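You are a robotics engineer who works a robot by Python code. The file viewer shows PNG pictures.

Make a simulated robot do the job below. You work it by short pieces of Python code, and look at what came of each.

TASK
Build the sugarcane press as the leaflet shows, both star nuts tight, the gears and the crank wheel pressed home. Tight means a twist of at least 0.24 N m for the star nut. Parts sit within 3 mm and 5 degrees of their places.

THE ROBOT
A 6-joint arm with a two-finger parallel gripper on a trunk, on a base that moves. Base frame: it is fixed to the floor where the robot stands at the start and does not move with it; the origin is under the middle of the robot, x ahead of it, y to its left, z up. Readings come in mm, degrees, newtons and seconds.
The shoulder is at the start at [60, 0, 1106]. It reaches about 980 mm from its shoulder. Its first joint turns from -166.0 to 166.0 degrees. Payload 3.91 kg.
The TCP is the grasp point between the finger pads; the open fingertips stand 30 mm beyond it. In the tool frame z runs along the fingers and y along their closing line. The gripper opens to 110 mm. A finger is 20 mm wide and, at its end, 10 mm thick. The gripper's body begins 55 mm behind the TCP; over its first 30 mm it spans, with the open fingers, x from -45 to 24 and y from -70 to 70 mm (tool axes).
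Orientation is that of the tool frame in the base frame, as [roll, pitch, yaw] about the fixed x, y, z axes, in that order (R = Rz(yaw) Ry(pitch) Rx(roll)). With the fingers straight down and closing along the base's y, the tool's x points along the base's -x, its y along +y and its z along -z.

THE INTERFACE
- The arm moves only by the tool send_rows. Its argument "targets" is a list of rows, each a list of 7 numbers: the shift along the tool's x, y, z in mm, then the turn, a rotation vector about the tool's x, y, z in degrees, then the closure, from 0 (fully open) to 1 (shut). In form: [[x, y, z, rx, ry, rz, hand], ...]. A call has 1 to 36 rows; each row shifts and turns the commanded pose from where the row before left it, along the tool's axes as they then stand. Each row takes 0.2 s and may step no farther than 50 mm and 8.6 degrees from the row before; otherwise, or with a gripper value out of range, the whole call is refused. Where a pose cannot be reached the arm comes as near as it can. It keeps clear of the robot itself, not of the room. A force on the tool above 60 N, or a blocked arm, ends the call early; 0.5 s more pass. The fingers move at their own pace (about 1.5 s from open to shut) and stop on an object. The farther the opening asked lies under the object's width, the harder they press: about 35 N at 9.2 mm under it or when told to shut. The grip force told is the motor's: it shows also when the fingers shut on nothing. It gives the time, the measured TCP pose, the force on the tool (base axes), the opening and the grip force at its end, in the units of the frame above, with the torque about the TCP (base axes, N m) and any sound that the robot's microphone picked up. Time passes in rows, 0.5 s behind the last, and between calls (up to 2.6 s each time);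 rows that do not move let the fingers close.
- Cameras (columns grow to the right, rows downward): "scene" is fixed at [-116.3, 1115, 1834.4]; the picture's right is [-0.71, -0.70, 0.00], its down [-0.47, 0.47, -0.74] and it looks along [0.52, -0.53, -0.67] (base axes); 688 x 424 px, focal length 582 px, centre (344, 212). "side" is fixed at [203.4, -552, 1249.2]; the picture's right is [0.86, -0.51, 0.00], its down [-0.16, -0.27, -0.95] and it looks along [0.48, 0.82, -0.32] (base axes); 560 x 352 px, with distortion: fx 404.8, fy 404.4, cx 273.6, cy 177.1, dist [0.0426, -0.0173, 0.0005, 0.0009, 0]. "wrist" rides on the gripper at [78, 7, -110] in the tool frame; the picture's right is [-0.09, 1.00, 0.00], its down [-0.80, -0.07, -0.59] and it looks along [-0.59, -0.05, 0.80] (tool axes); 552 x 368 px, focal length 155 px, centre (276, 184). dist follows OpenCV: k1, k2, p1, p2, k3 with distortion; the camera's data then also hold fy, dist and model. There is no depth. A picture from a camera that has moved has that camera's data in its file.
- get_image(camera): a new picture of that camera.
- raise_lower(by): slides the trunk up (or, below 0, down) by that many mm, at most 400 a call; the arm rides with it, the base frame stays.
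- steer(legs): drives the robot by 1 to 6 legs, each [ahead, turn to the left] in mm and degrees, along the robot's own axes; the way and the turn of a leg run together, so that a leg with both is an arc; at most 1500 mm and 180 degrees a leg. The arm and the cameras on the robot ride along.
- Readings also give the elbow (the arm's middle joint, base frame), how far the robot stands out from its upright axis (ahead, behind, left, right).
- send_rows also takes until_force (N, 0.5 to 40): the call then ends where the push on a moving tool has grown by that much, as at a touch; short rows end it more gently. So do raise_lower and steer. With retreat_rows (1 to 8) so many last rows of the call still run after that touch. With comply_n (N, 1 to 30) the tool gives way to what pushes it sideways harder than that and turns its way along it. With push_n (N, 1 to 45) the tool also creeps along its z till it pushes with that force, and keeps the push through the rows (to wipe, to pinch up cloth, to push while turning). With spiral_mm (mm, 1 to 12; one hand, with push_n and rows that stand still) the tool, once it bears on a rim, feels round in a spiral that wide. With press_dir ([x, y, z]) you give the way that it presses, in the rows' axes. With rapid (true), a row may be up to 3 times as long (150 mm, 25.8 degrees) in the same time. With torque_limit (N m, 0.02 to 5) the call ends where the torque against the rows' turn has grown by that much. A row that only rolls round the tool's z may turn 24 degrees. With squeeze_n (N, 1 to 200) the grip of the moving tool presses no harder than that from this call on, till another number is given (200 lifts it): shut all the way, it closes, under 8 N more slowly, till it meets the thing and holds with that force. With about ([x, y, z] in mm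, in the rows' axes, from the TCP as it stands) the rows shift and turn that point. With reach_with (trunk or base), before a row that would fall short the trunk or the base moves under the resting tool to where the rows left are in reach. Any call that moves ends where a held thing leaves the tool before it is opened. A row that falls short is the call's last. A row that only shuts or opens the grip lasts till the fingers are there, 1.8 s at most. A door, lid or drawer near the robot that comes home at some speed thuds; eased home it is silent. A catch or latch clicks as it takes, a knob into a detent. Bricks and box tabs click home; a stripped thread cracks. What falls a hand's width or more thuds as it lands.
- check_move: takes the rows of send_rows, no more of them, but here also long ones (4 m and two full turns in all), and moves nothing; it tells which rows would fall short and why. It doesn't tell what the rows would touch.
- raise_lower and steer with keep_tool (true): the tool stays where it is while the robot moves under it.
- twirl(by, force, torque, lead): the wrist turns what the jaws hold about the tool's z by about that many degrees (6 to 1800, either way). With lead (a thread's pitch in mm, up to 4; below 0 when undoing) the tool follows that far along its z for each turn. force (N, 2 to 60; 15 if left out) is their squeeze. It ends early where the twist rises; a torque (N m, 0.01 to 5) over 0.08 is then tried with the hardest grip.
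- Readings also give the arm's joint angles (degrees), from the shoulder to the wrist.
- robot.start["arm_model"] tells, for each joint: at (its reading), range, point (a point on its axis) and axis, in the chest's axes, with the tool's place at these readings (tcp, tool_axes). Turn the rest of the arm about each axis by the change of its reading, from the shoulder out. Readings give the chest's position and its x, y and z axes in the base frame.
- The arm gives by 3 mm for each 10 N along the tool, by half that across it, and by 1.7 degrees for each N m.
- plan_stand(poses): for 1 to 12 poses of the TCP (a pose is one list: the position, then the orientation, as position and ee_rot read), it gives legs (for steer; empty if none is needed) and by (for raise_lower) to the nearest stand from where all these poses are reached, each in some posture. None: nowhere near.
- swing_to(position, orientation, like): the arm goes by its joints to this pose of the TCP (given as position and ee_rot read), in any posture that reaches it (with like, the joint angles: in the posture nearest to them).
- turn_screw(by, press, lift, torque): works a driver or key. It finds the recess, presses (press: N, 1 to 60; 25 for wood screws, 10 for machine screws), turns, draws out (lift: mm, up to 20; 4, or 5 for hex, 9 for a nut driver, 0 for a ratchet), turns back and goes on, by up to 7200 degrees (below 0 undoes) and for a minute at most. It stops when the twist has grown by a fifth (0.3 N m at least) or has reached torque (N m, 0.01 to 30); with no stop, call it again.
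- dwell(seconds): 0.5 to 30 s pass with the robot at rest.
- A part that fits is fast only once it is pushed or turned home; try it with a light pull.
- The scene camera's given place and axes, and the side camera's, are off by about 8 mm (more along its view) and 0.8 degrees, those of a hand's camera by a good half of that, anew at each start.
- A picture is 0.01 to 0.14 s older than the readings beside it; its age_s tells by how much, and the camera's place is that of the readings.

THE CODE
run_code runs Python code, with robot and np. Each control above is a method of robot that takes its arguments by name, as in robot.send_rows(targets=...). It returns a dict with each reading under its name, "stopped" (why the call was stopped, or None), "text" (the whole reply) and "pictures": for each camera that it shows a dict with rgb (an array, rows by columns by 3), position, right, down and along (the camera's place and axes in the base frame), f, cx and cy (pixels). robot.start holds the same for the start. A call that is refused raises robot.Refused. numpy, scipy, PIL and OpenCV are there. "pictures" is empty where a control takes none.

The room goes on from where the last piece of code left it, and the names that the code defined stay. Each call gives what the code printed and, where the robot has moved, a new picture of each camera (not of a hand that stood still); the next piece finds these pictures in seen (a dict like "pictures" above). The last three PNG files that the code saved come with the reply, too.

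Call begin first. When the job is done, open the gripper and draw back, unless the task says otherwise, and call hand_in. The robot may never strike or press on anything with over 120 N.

Request:
begin()

```text
The code runs in /workdir/runs/start0.
clock: 0.0
position: [473.0, -152.5, 1069.8]
ee_rot: [-179.9, 0.0, -179.9]
ft_force: [-0.5, 0.1, -0.2]
wrist_torque: [-0.01, 0.01, 0.02]
finger_gap: 110.0
gripper_force: 0.1
joint angles: [20.2, 13.9, 0.0, 116.4, 0.0, 49.7, -20.2]
elbow: [184.1, -46.2, 1487.1]
trunk travel left (down, up): [-531.0, 79.0]
robot x, y, heading: [2.7, 1.0, -0.1]
stands out: [528.0, 260.0, 263.0, 263.0]
chest position: [-0.4, -0.2, 1106.8]
chest axes: [[1.0, 0.0, -0.0001], [0.0, 1.0, 0.0], [0.0001, 0.0, 1.0]]
at 0 s; pictures: scene, wrist, side
```

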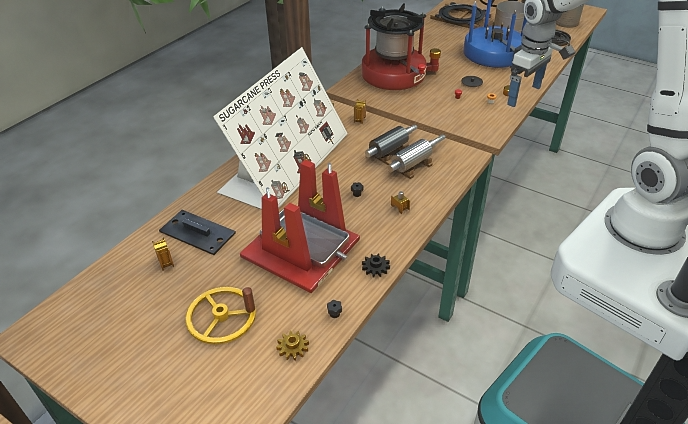

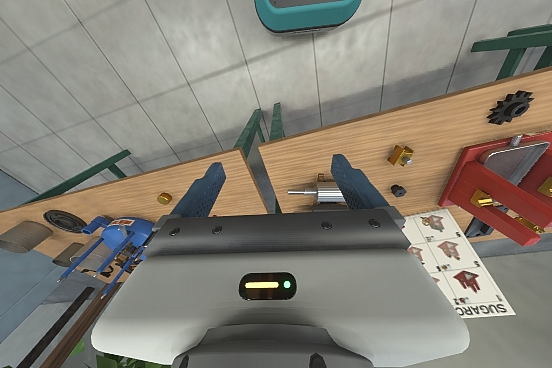

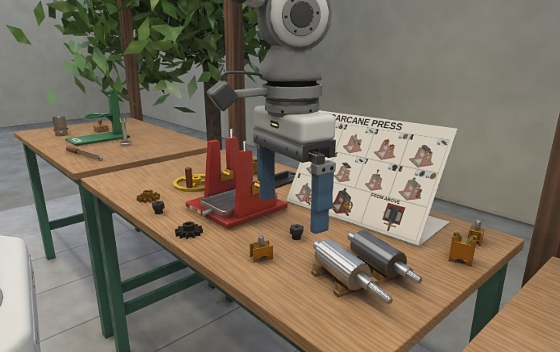

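```python
import numpy as np, cv2
from PIL import Image
s=robot.start
for k,v in s.items():
    if k not in('pictures',): print(k,v)
for c,p in s['pictures'].items():
    print(c,{k:v for k,v in p.items() if k!='rgb'})
def save(rgb,name,box=None,z=3):
    a=rgb if box is None else rgb[box[1]:box[3],box[0]:box[2]]
    a=cv2.resize(a,None,fx=z,fy=z,interpolation=cv2.INTER_CUBIC)
    Image.fromarray(a).save(name)
save(s['pictures']['scene']['rgb'],'a.png',(140,40,460,380),4)
save(s['pictures']['side']['rgb'],'b.png',(120,100,520,320),4)
```

```text
stopped None
text clock: 0.0
position: [473.0, -152.5, 1069.8]
ee_rot: [-179.9, 0.0, -179.9]
ft_force: [-0.5, 0.1, -0.2]
wrist_torque: [-0.01, 0.01, 0.02]
finger_gap: 110.0
gripper_force: 0.1
joint angles: [20.2, 13.9, 0.0, 116.4, 0.0, 49.7, -20.2]
elbow: [184.1, -46.2, 1487.1]
trunk travel left (down, up): [-531.0, 79.0]
robot x, y, heading: [2.7, 1.0, -0.1]
stands out: [528.0, 260.0, 263.0, 263.0]
chest position: [-0.4, -0.2, 1106.8]
chest axes: [[1.0, 0.0, -0.0001], [0.0, 1.0, 0.0], [0.0001, 0.0, 1.0]]
clock 0.0
position [473.0, -152.5, 1069.8]
ee_rot [-179.9, 0.0, -179.9]
ft_force [-0.5, 0.1, -0.2]
wrist_torque [-0.01, 0.01, 0.02]
finger_gap 110.0
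gripper_force 0.1
joint angles [20.2, 13.9, 0.0, 116.4, 0.0, 49.7, -20.2]
elbow [184.1, -46.2, 1487.1]
trunk travel left (down, up) [-531.0, 79.0]
robot x, y, heading [2.7, 1.0, -0.1]
stands out [528.0, 260.0, 263.0, 263.0]
chest position [-0.4, -0.2, 1106.8]
chest axes [[1.0, 0.0, -0.0001], [0.0, 1.0, 0.0], [0.0001, 0.0, 1.0]]
arm_model {'at': [20.21, 13.86, 0.0, 116.44, 0.0, 49.71, -20.21], 'range': [[-164.0, 164.0], [-84.0, 118.0], [0.0, 0.0], [2.0, 147.0], [-164.0, 164.0], [-115.0, 115.0], [-172.0, 172.0]], 'point': [[59.9, 0.0, -159.8], [59.9, 0.0, 0.2], [86.8, -9.9, 116.7], [184.2, -45.8, 379.5], [291.9, -85.4, 331.8], [472.0, -151.7, 169.1], [472.0, -151.7, 99.1]], 'axis': [[0.0001, 0.0, -1.0], [0.3454, 0.9385, 0.0], [0.0, 0.0, 0.0], [0.3454, 0.9385, 0.0], [0.7159, -0.2634, -0.6466], [0.3454, 0.9385, 0.0], [0.0001, 0.0, -1.0]], 'slides': [False, False, False, False, False, False, False], 'tcp': [472.0, -151.7, -35.9], 'tool_axes': [[-1.0, 0.0, -0.0001], [0.0, 1.0, 0.0], [0.0001, 0.0, -1.0]]}
scene {'position': array([-116.3, 1115. , 1834.4]), 'right': array([-0.7111, -0.703 ,  0.    ]), 'down': array([-0.4694,  0.4748, -0.7445]), 'along': array([ 0.5234, -0.5294, -0.6676]), 'f': 582.5, 'cx': 344.0, 'cy': 212.0, 'age_s': 0.124}
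wrist {'position': array([ 394.1, -144.3, 1178.9]), 'right': array([ 0.0877,  0.9961, -0.0011]), 'down': array([ 0.8014, -0.07  ,  0.594 ]), 'along': array([ 0.5917, -0.0529, -0.8045]), 'f': 154.9, 'cx': 276.0, 'cy': 184.0, 'age_s': 0.021}
side {'position': array([ 203.4, -552. , 1249.2]), 'right': array([ 0.8601, -0.5102,  0.    ]), 'down': array([-0.1618, -0.2728, -0.9483]), 'along': array([ 0.4838,  0.8156, -0.3172]), 'f': 404.8, 'cx': 273.6, 'cy': 177.1, 'fy': 404.4, 'dist': array([ 0.0426, -0.0173,  0.0005,  0.0009,  0.    ]), 'model': 'radial', 'age_s': 0.109}
at 0 s; pictures: a.png, b.png
```

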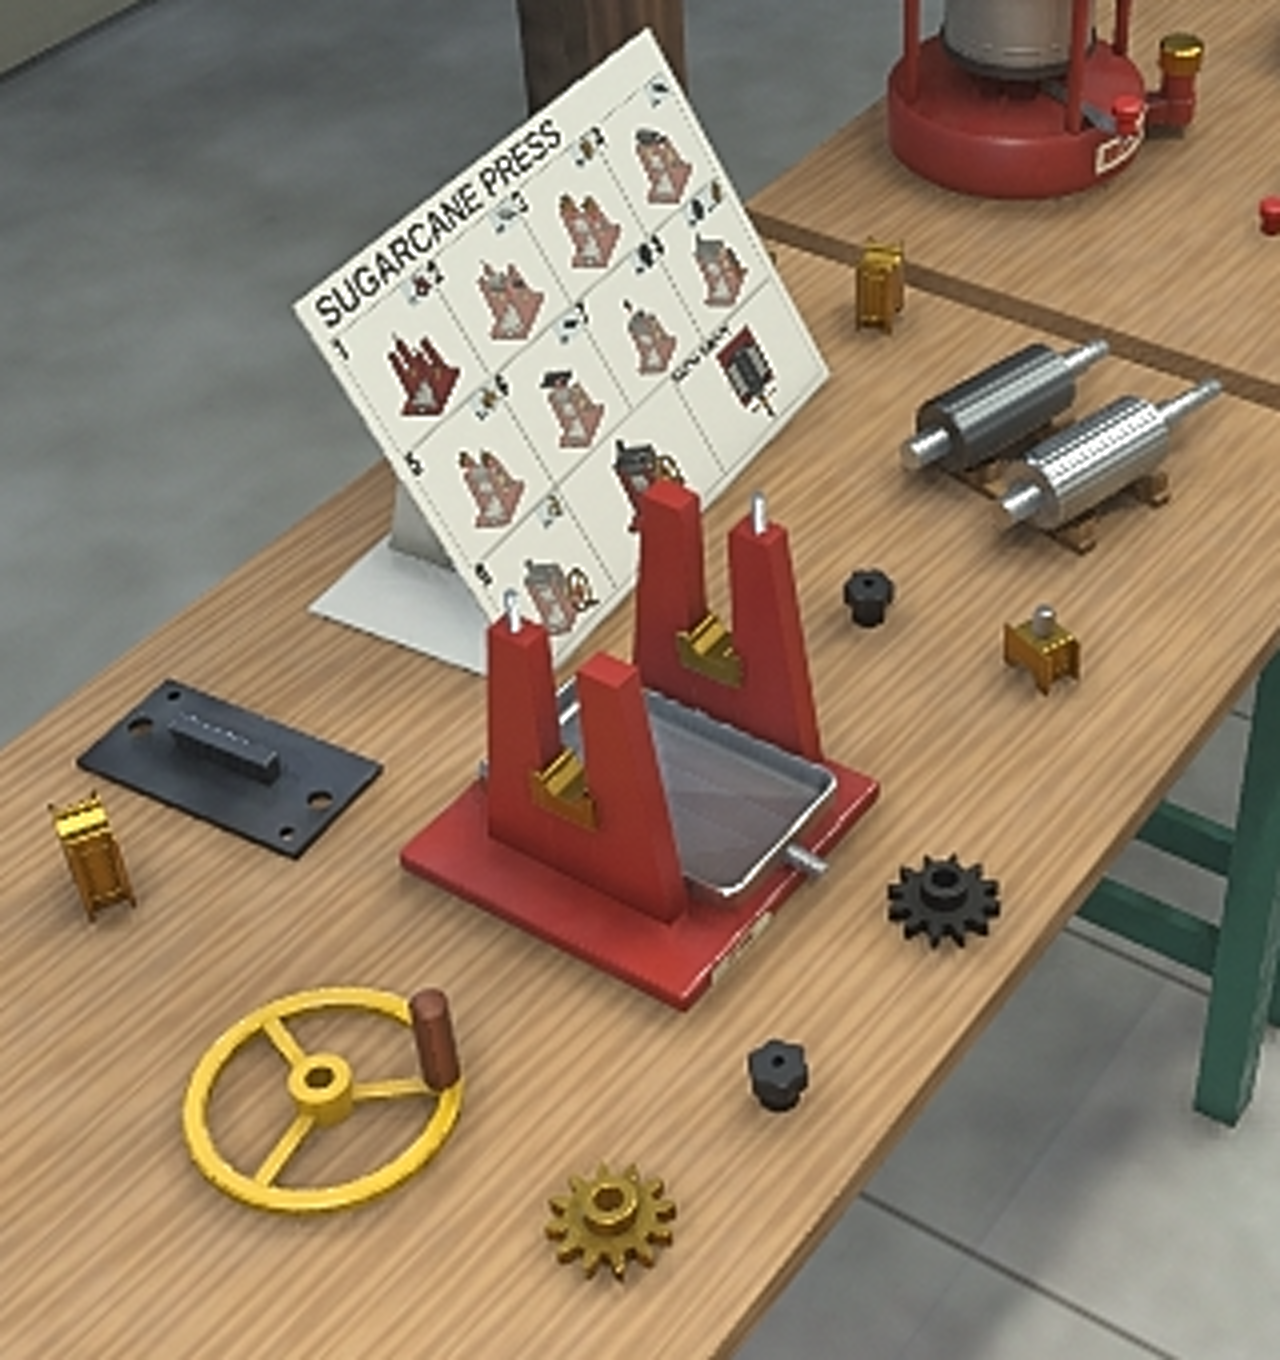

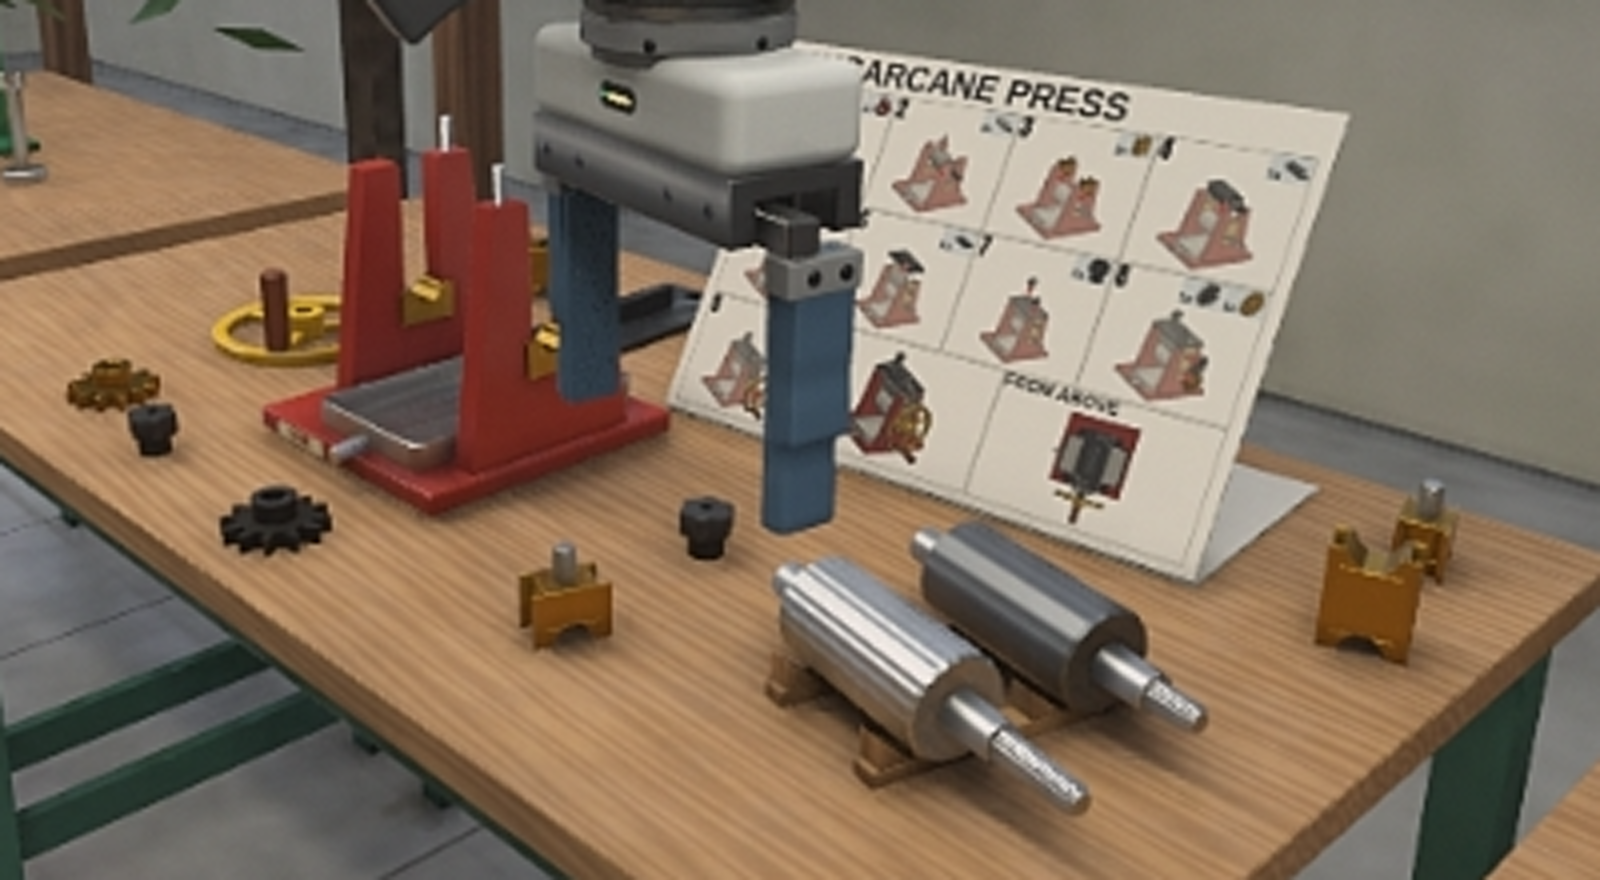

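```python
from scipy.spatial.transform import Rotation as Rot
P0=s['pictures']
def ray(p,u,v):
    f=p['f']; fy=p.get('fy',f)
    if 'dist' in p:
        K=np.array([[f,0,p['cx']],[0,fy,p['cy']],[0,0,1]])
        x,y=cv2.undistortPoints(np.array([[[u,v]]],float),K,np.array(p['dist'],float))[0,0]
    else: x,y=(u-p['cx'])/f,(v-p['cy'])/fy
    d=np.array(p['right'])*x+np.array(p['down'])*y+np.array(p['along'])
    return np.array(p['position'],float),d/np.linalg.norm(d)
def proj(p,X):
    X=np.atleast_2d(np.array(X,float))-p['position']
    x=X@p['right']/(X@p['along']);y=X@p['down']/(X@p['along'])
    if 'dist' in p:
        k1,k2,p1,p2,k3=p['dist'];r2=x*x+y*y;q=1+k1*r2+k2*r2*r2+k3*r2**3
        x,y=x*q+2*p1*x*y+p2*(r2+2*x*x),y*q+p1*(r2+2*y*y)+2*p2*x*y
    return np.c_[x*p['f']+p['cx'],y*p.get('fy',p['f'])+p['cy']]
def onz(p,u,v,z):
    o,d=ray(p,u,v);return o+d*(z-o[2])/d[2]
def tri(obs):
    A=np.zeros((3,3));b=np.zeros(3);R=[]
    for p,u,v in obs:
        o,d=ray(p,u,v);M=np.eye(3)-np.outer(d,d);A+=M;b+=M@o;R.append((M,o))
    X=np.linalg.solve(A,b)
    return X.round(1),[round(float(np.linalg.norm(M@(X-o))),1) for M,o in R]
sc=lambda x,y:(P0['scene'],140+(x+.5)/4-.5,40+(y+.5)/4-.5)
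sd=lambda x,y:(P0['side'],120+(x+.5)/4-.5,100+(y+.5)/4-.5)
for n,a,b in [('stud near top',(758,495),(498,166)),('stud far top',(511,593),(445,117)),('base corner -y',(878,785),(432,497)),('base corner +y',(685,995),(265,410)),
 ('nut1',(869,580),(707,503)),('nut2',(778,1060),(153,410)),('blackgear',(944,880),(275,492)),('gold gear',(610,1195),(115,366)),('handle top',(428,998),(273,272)),('cap pin',(1043,610),(564,548)),
 ('rollA end',(1218,386),(1080,800)),('rollB end',(1106,347),(1200,718)),('rollA e2',(1010,515),(780,575)),('rollB e2',(912,457),(920,542)),('leaf TR',(648,30),(1348,116)),('leaf BR',(830,376),(1196,582)),('mid1',(880,255),(1375,550))]:
    print(n,tri([sc(*a),sd(*b)]))
```

```text
stud near top (array([ 665.9,  369.4, 1009.3]), [6.7, 6.7])
stud far top (array([ 700.7,  526.9, 1009. ]), [5.7, 5.7])
base corner -y (array([595.6, 336.5, 801.9]), [5.3, 5.3])
base corner +y (array([554.4, 540.4, 801.2]), [6.3, 6.3])
nut1 (array([725.7, 209.1, 819.1]), [6.3, 6.3])
nut2 (array([473.9, 544.1, 816.1]), [5.9, 5.9])
blackgear (array([504. , 375. , 811.8]), [5.4, 5.4])
gold gear (array([477.2, 666.4, 809.3]), [5.2, 5.2])
handle top (array([611.4, 674.8, 863.6]), [5.9, 5.9])
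cap pin (array([603.5, 168.7, 838.4]), [8.1, 8.1])
rollA end (array([ 690.7, -135.2,  827. ]), [7.2, 7.2])
rollB end (array([ 786.1, -117.5,  826.7]), [6.2, 6.2])
rollA e2 (array([697.9,  95.2, 828.1]), [6.1, 6.1])
rollB e2 (array([795.7,  91.4, 825.6]), [6.4, 6.4])
leaf TR (array([1094.2,   67.2, 1048.4]), [4.3, 4.3])
leaf BR (array([949.5,  20.7, 789.8]), [5.0, 5.0])
mid1 (array([980.7, -68.3, 844.6]), [7.5, 7.5])
at 0 s; pictures: none, as the robot has not moved
```

```python
def ortho(p,z,x0,x1,y0,y1,ppm=1.0,grid=100):
    # image: up = +x, left = +y
    W=int((y1-y0)*ppm);H=int((x1-x0)*ppm)
    uu,vv=np.meshgrid(np.arange(W),np.arange(H))
    X=np.c_[(x1-vv/ppm).ravel(),(y1-uu/ppm).ravel(),np.full(W*H,z)]
    q=proj(p,X).astype(np.float32)
    bad=((X-p['position'])@p['along']<=0)
    q[bad]=-100
    im=cv2.remap(p['rgb'],q[:,0].reshape(H,W),q[:,1].reshape(H,W),cv2.INTER_CUBIC)
    im=np.ascontiguousarray(im)
    if grid:
        ov=im.copy()
        for x in np.arange(np.ceil(x0/grid)*grid,x1,grid):
            v=int(round((x1-x)*ppm));cv2.line(ov,(0,v),(W,v),(0,255,255),1);cv2.putText(im,str(int(x)),(2,v-2),0,.45,(0,0,255),1);cv2.putText(ov,str(int(x)),(2,v-2),0,.45,(0,0,255),1)
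        for y in np.arange(np.ceil(y0/grid)*grid,y1,grid):
            u=int(round((y1-y)*ppm));cv2.line(ov,(u,0),(u,H),(0,255,255),1);cv2.putText(im,str(int(y)),(u+2,12),0,.45,(0,0,255),1);cv2.putText(ov,str(int(y)),(u+2,12),0,.45,(0,0,255),1)
        im=cv2.addWeighted(im,.6,ov,.4,0)
    return im
Image.fromarray(ortho(P0['scene'],785,200,1300,-400,1100,1)).save('a.png')
```

```text
at 0 s; pictures: a.png
```

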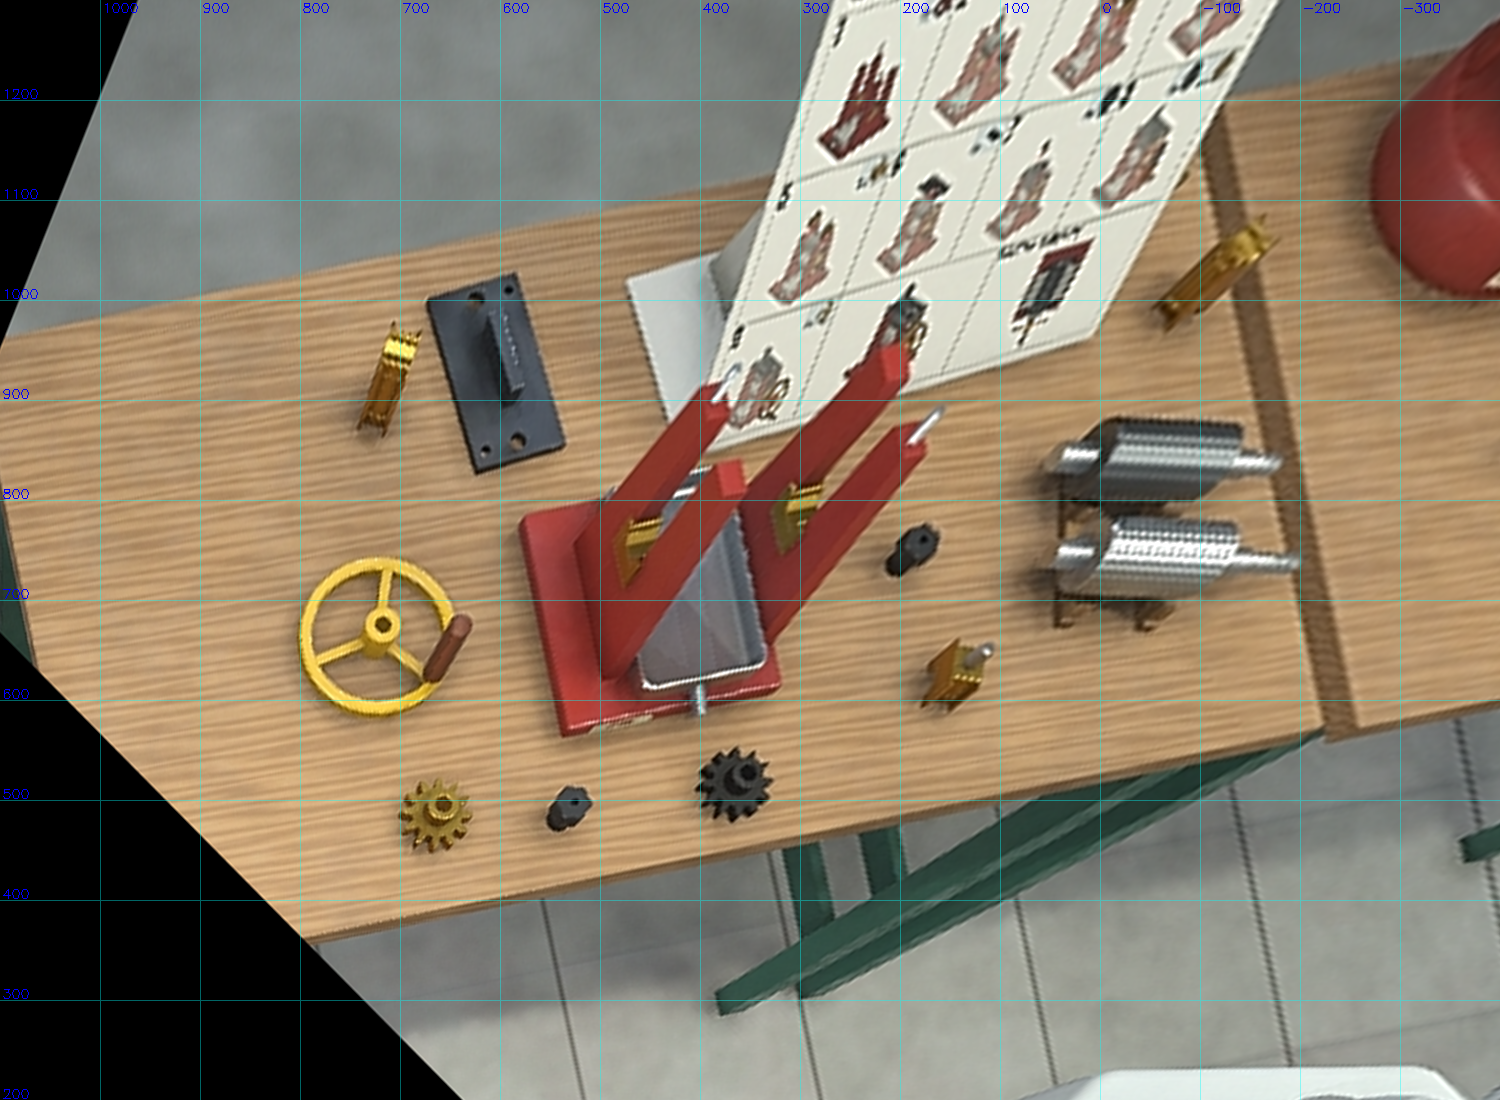

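```python
S={'r':s,'hand':0.0}
def pose(r=None):
    r=r or S['r']
    return np.array(r['position'],float),Rot.from_euler('xyz',r['ee_rot'],degrees=True).as_matrix()
TH=12.0
def Rz(a): return Rot.from_euler('z',a,degrees=True).as_matrix()
def Ry(a): return Rot.from_euler('y',a,degrees=True).as_matrix()
def Rx(a): return Rot.from_euler('x',a,degrees=True).as_matrix()
def down(yaw): return Rz(yaw)@np.diag([-1.,1,-1])
def rep(r,full=False):
    S['r']=r
    if r.get('pictures'): S['pics']=r['pictures']
    if full: print(r['text'])
    else:
        print('t',r['clock'],'pos',r['position'],'rot',r['ee_rot'],'F',r['ft_force'],'T',r['wrist_torque'],'gap',r['finger_gap'],'gf',r['gripper_force'],'| stop:',r['stopped'])
        known=('clock','position','ee_rot','ft_force','wrist_torque','finger_gap','gripper_force','joint angles','elbow','trunk travel','robot x','stands out','chest')
        for l in r['text'].split('\n'):
            if l.strip() and not l.startswith(known): print('   >',l)
    return r
def mkrows(p0,R0,p1,R1,hand,step=40,astep=7,nmin=1):
    rv=Rot.from_matrix(R0.T@R1).as_rotvec()
    n=int(max(nmin,np.ceil(np.linalg.norm(p1-p0)/step-1e-9),np.ceil(np.degrees(np.linalg.norm(rv))/astep-1e-9)))
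    rows=[];R=R0
    for i in range(n):
        rows.append([*map(float,R.T@(p1-p0)/n),*map(float,np.degrees(rv)/n),float(hand)])
        R=R@Rot.from_rotvec(rv/n).as_matrix()
    return rows
def go(p=None,R=None,hand=None,step=40,astep=7,d=None,quiet=False,**kw):
    p0,R0=pose()
    if hand is not None: S['hand']=hand
    p1=p0 if p is None else np.array(p,float)
    if d is not None: p1=p1+np.array(d,float)
    R1=R0 if R is None else R
    rows=mkrows(p0,R0,p1,R1,S['hand'],step,astep)
    for i in range(0,len(rows),36):
        r=robot.send_rows(targets=rows[i:i+36],**kw)
        if quiet and not r['stopped']: 
            S['r']=r
            if r.get('pictures'): S['pics']=r['pictures']
        else: rep(r)
        if r['stopped']: break
    return r
def chk(p,R):
    p0,R0=pose()
    rv=Rot.from_matrix(R0.T@R).as_rotvec(degrees=True)
    print(robot.check_move(targets=[[*map(float,R0.T@(np.array(p)-p0)),*map(float,rv),S['hand']]])['text'])
def grip(gap,**kw):
    S['hand']=float(np.clip(1-gap/110,0,1))
    return rep(robot.send_rows(targets=[[0,0,0,0,0,0,S['hand']]]*2,**kw))
def pic(c):
    r=robot.get_image(camera=c); return r['pictures'][c]
def info():
    r=S['r'];print({k:r[k] for k in('joint angles','elbow','trunk travel left (down, up)','robot x, y, heading','chest position','stands out')})
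go(d=[0,0,100])
rep(robot.steer(legs=[[0,50],[215,0],[0,-38]]),True)
```

```text
t 1.1 pos [472.7, -151.7, 1169.9] rot [-179.9, 0.0, -179.9] F [0.4, 0.3, 0.2] T [0.0, 0.0, 0.0] gap 110.0 gf 0.1 | stop: None
   > joints allow a turn about the tool's z of: [190.0, -150.0]
clock: 7.8
position: [630.3, 130.3, 1169.2]
ee_rot: [179.9, 0.0, -167.1]
ft_force: [-0.2, 0.5, 0.6]
wrist_torque: [0.0, 0.01, 0.01]
finger_gap: 110.0
gripper_force: 0.1
joint angles: [20.3, 7.2, 0.0, 107.9, 0.0, 64.9, -20.1]
elbow: [282.3, 175.4, 1498.0]
trunk travel left (down, up): [-531.0, 79.0]
robot x, y, heading: [135.5, 173.4, 13.3]
stands out: [524.0, 260.0, 263.0, 263.0]
chest position: [135.6, 170.7, 1106.3]
chest axes: [[0.9737, 0.2279, -0.0003], [-0.2279, 0.9737, 0.0001], [0.0003, 0.0, 1.0]]
at 8 s; pictures: scene, wrist, side
```

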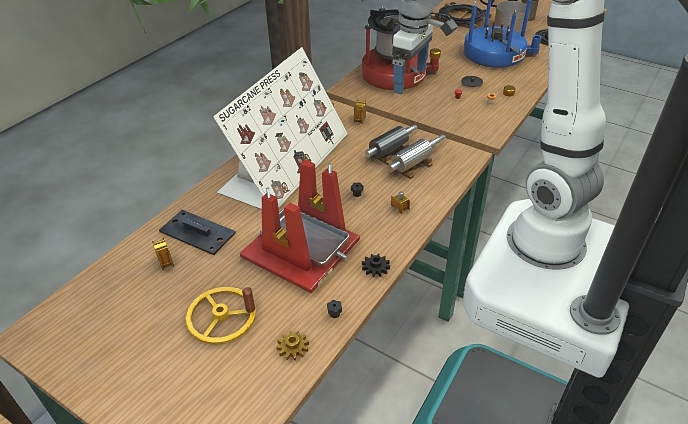

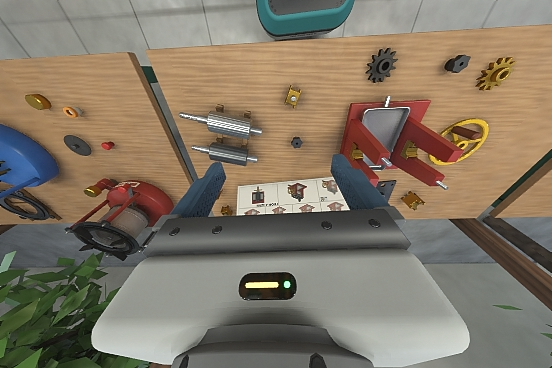

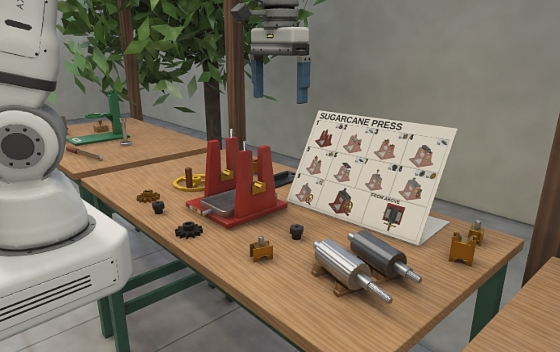

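```python
P1=seen
for c in P1: print(c,{k:v for k,v in P1[c].items() if k!='rgb'})
TL=tri([(P0['scene'],213,116.3),(P1['side'],319,111)]);BL=tri([(P1['wrist'],334,176),(P1['side'],287,201.5)])
TR=tri([(P0['scene'],301.6,47.1),(P1['side'],456.6,128.6)]);BR=tri([(P0['scene'],347,133.6),(P1['side'],418.6,245),(P1['wrist'],238,186)])
print(TL,TR,BL,BR)
def rect(p,pts,W=1400,H=1060):
    M=cv2.getPerspectiveTransform(np.float32(pts),np.float32([[0,0],[W,0],[W,H],[0,H]]))
    return cv2.warpPerspective(p,M,(W,H),flags=cv2.INTER_LANCZOS4)
ims=[pic('side')['rgb'].astype(float) for i in range(6)]
av=np.mean(ims,0).astype(np.uint8)
Image.fromarray(rect(av,[(319,111),(456.6,128.6),(418.6,245),(287,201.5)])).save('a.png')
```

```text
scene {'position': array([-116.3, 1115. , 1834.4]), 'right': array([-0.7111, -0.703 ,  0.    ]), 'down': array([-0.4694,  0.4748, -0.7445]), 'along': array([ 0.5234, -0.5294, -0.6676]), 'f': 582.5, 'cx': 344.0, 'cy': 212.0, 'age_s': 0.111}
wrist {'position': array([ 552.7,  120.2, 1280. ]), 'right': array([-1.374e-01,  9.905e-01, -1.000e-04]), 'down': array([0.7974, 0.1106, 0.5932]), 'along': array([ 0.5876,  0.0815, -0.805 ]), 'f': 154.9, 'cx': 276.0, 'cy': 184.0, 'age_s': 0.041}
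side {'position': array([ 203.4, -552. , 1249.2]), 'right': array([ 0.8601, -0.5102,  0.    ]), 'down': array([-0.1618, -0.2728, -0.9483]), 'along': array([ 0.4838,  0.8156, -0.3172]), 'f': 404.8, 'cx': 273.6, 'cy': 177.1, 'fy': 404.4, 'dist': array([ 0.0426, -0.0173,  0.0005,  0.0009,  0.    ]), 'model': 'radial', 'age_s': 0.095}
(array([ 976.8,  468.8, 1045.9]), [3.9, 3.9]) (array([1094.2,   67.2, 1048.5]), [4.3, 4.3]) (array([817.9, 377.8, 805.6]), [15.3, 15.3]) (array([947.2,  21. , 789.1]), [7.2, 2.9, 4.4])
at 8 s; pictures: a.png
```

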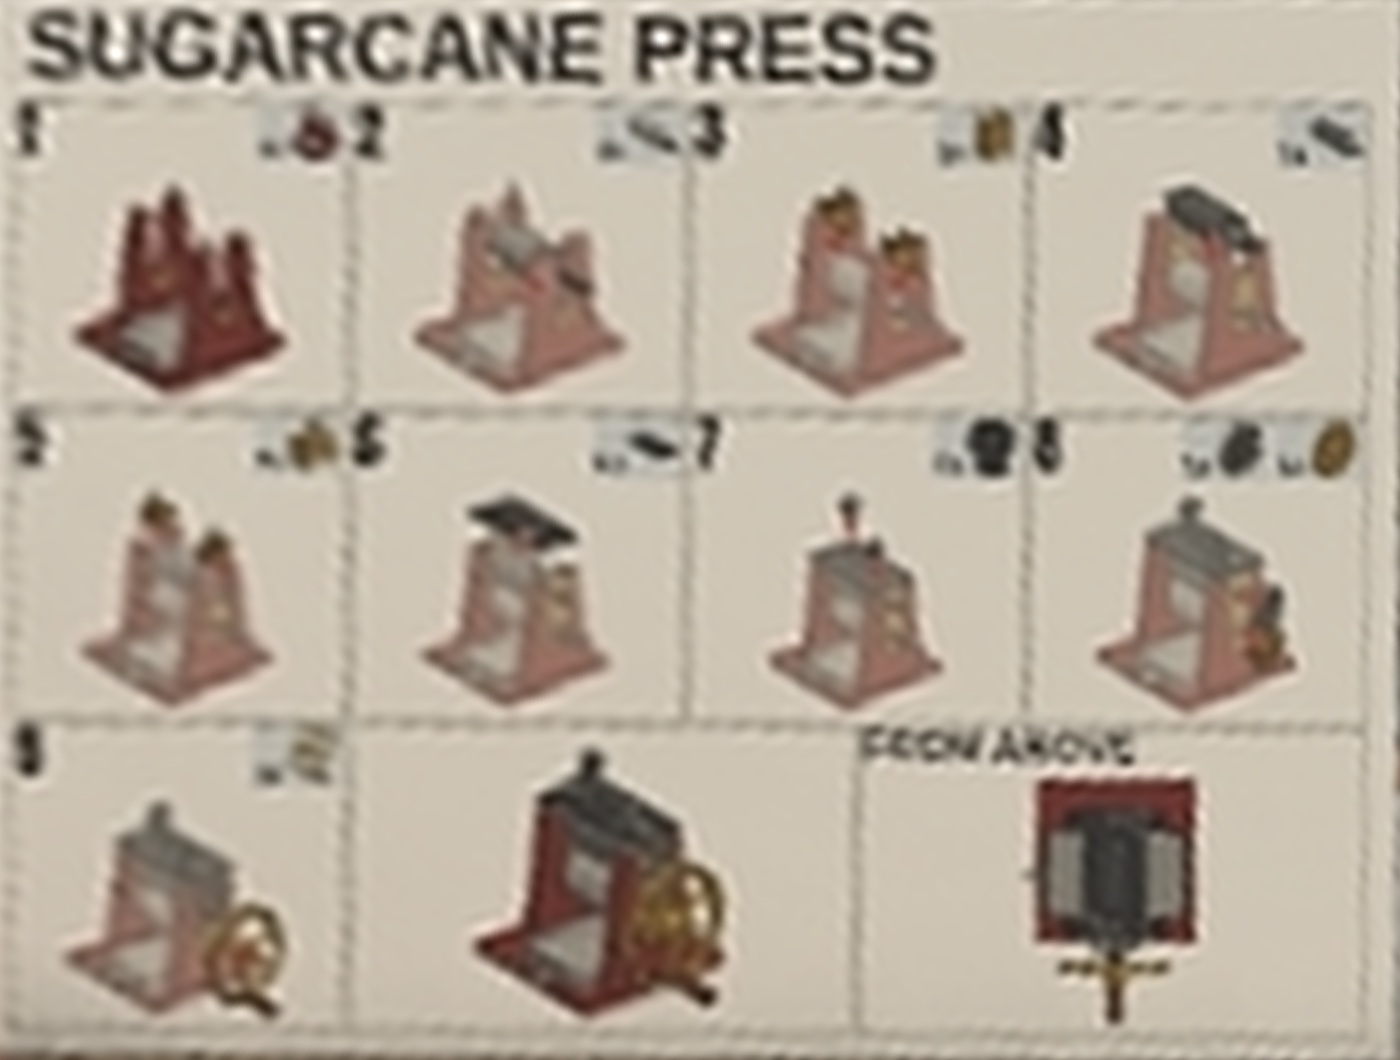

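```python
LBL=np.array([830,423,787.]);Lr=np.array([117,-402,0.]);Lr/=np.linalg.norm(Lr);Lu=np.array([147,46,259.]);Lu-=Lr*(Lu@Lr);Lu/=np.linalg.norm(Lu);Ln=np.cross(Lr,Lu)
def tilt(yaw,t): return Rz(yaw)@Ry(-t)@np.diag([-1.,1,-1])
Rl=tilt(16,48);print(Rl.round(2))
def lpos(s_,t_,d=70): return LBL+Lr*s_+Lu*t_+Ln*d
def lrect(p,s0,s1,t0,t1,ppm=4):
    W=int((s1-s0)*ppm);H=int((t1-t0)*ppm)
    uu,vv=np.meshgrid(np.arange(W),np.arange(H))
    X=LBL+np.outer(s0+uu.ravel()/ppm,Lr)+np.outer(t1-vv.ravel()/ppm,Lu)
    q=proj(p,X).astype(np.float32)
    return cv2.remap(p['rgb'],q[:,0].reshape(H,W),q[:,1].reshape(H,W),cv2.INTER_LANCZOS4)
p=lpos(310,240);print(p);chk(p,Rl)
go(p+[-60,-15,80],Rl);go(p,Rl);info()
w=pic('wrist');Image.fromarray(lrect(w,130,430,60,300,5)).save('a.png')
```

```text
[[-0.64 -0.28  0.71]
 [-0.18  0.96  0.2 ]
 [-0.74  0.   -0.67]]
[ 976.62921457  142.81292732 1029.06420168]
every row is in reach
t 9.9 pos [914.6, 127.8, 1109.3] rot [-179.8, 48.1, -164.0] F [-0.3, -0.7, 0.4] T [-0.01, 0.01, 0.0] gap 110.0 gf 0.0 | stop: None
   > joints allow a turn about the tool's z of: [250.0, -100.0]
t 11.0 pos [978.2, 145.1, 1029.8] rot [-179.9, 48.1, -164.0] F [0.0, -0.1, -0.8] T [0.0, 0.0, 0.04] gap 110.0 gf 0.1 | stop: None
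   > joints allow a turn about the tool's z of: [250.0, -90.0]
{'joint angles': [20.5, 47.2, 0.0, 78.1, 62.2, 19.2, -76.9], 'elbow': [509.7, 147.2, 1348.1], 'trunk travel left (down, up)': [-531.0, 79.0], 'robot x, y, heading': [135.5, 173.4, 13.3], 'chest position': [136.5, 171.1, 1106.2], 'stands out': [846.0, 260.0, 263.0, 290.0]}
at 11 s; pictures: scene, wrist, side, a.png
```

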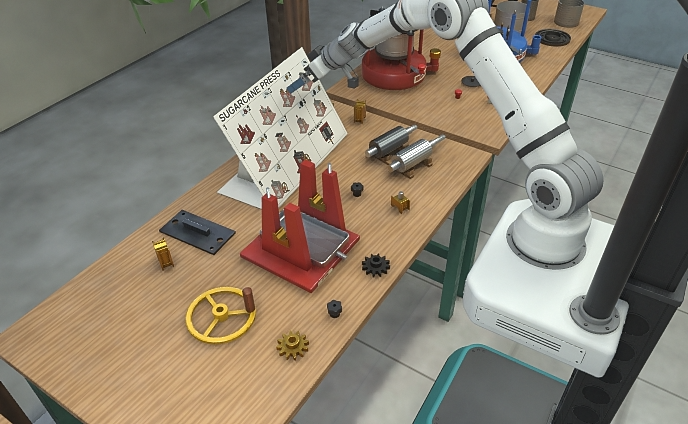

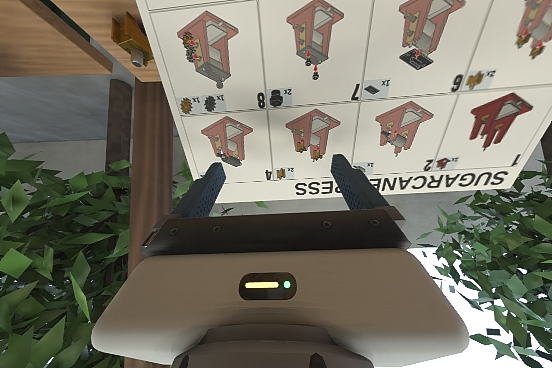

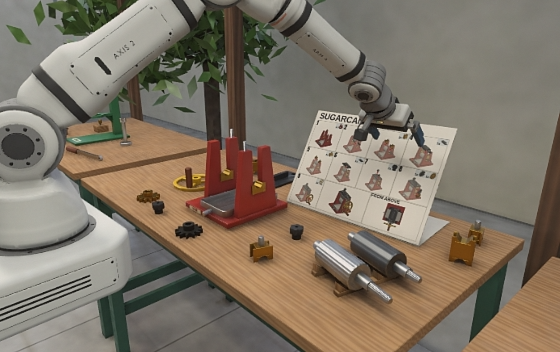

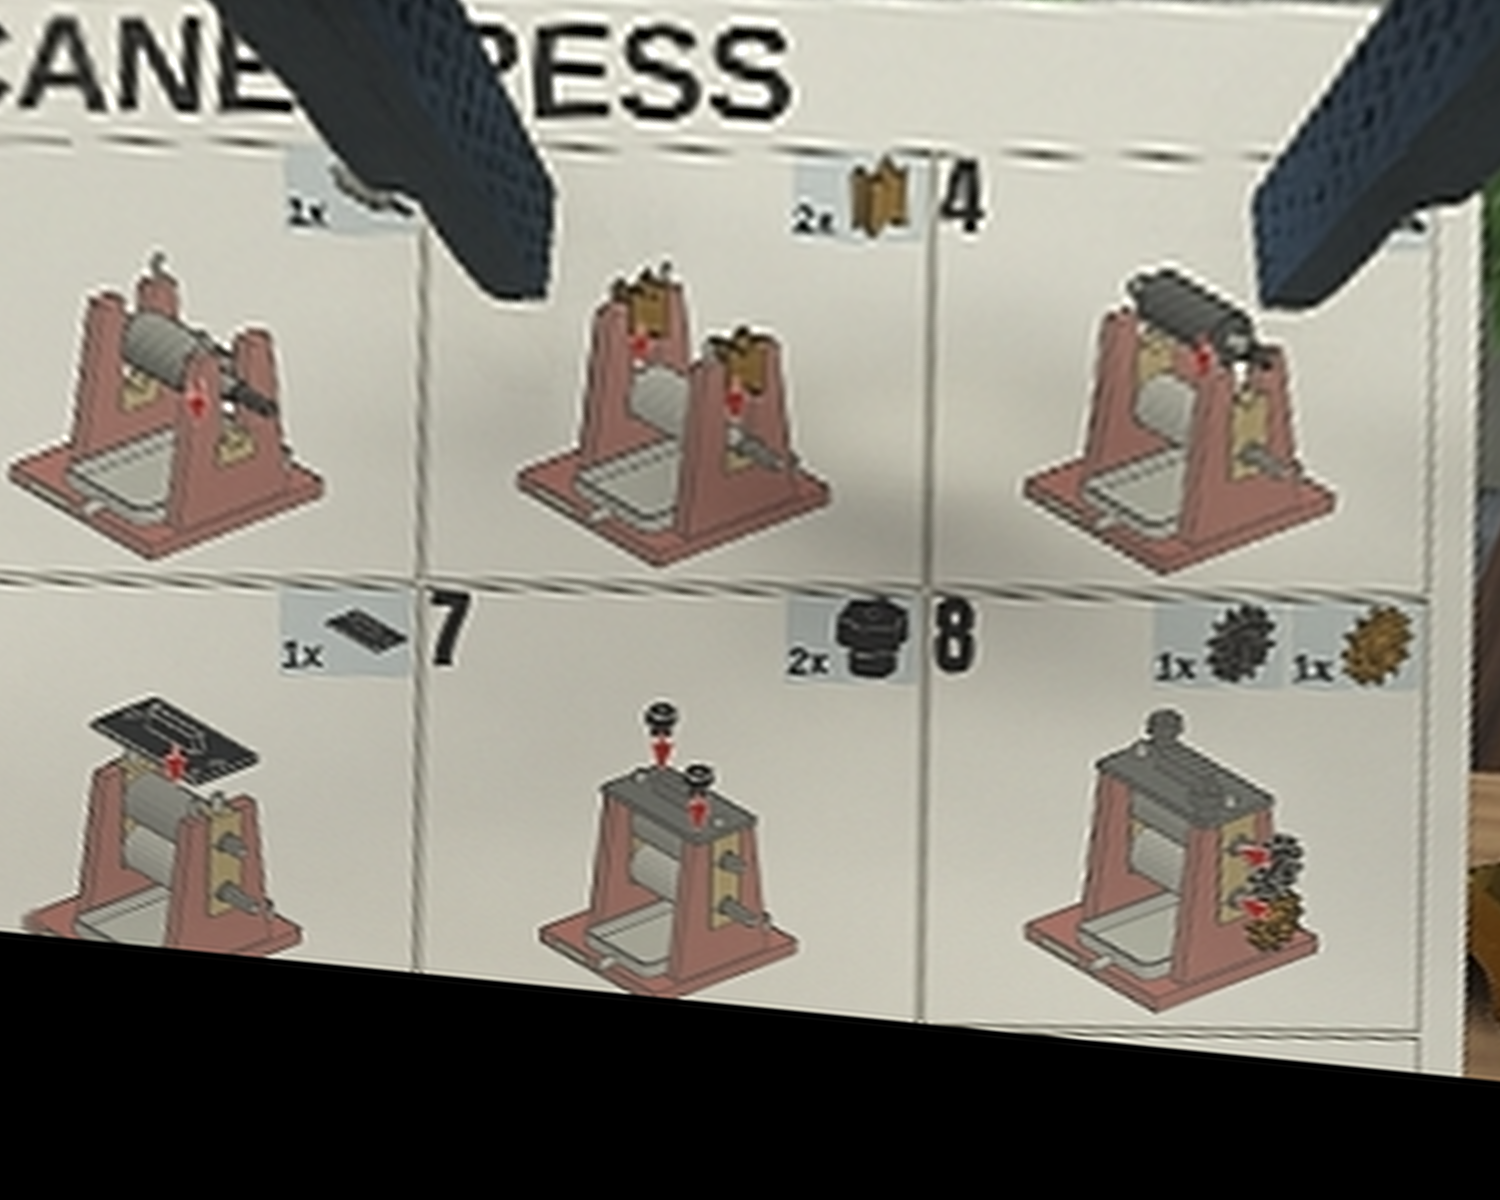

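```python
Image.fromarray(lrect(w,0,220,70,300,5)).save('c.png')
Rl=tilt(16,40)
p=lpos(290,135,65);print(p,p+Rl@[100,0,-110])
go(p,Rl)
w2=pic('wrist');Image.fromarray(lrect(w2,100,420,0,190,5)).save('a.png')
p=lpos(190,135,65);print(p,p+Rl@[100,0,-110],p+Rl@[24,70,-100])
go(p,Rl)
w3=pic('wrist');Image.fromarray(lrect(w3,0,270,0,190,6)).save('b.png')
```

```text
[923.64212217 148.22116504 936.25731075] [782.03762226 107.61672809 956.24343853]
t 12.1 pos [922.9, 145.8, 936.2] rot [-179.9, 39.8, -163.6] F [-1.0, -0.8, 0.5] T [-0.02, 0.0, 0.05] gap 110.0 gf 0.1 | stop: None
   > joints allow a turn about the tool's z of: [260.0, -80.0]
[895.69715686 244.23719971 936.25731075] [754.09265694 203.63276275 956.24343853] [796.94097084 288.74027956 997.43485243]
t 13.2 pos [896.0, 246.1, 935.8] rot [179.8, 40.2, -164.6] F [0.3, -0.1, 0.7] T [0.03, 0.0, -0.02] gap 110.0 gf 0.0 | stop: None
   > joints allow a turn about the tool's z of: [280.0, -70.0]
at 13 s; pictures: scene, wrist, side, c.png, a.png, b.png
```

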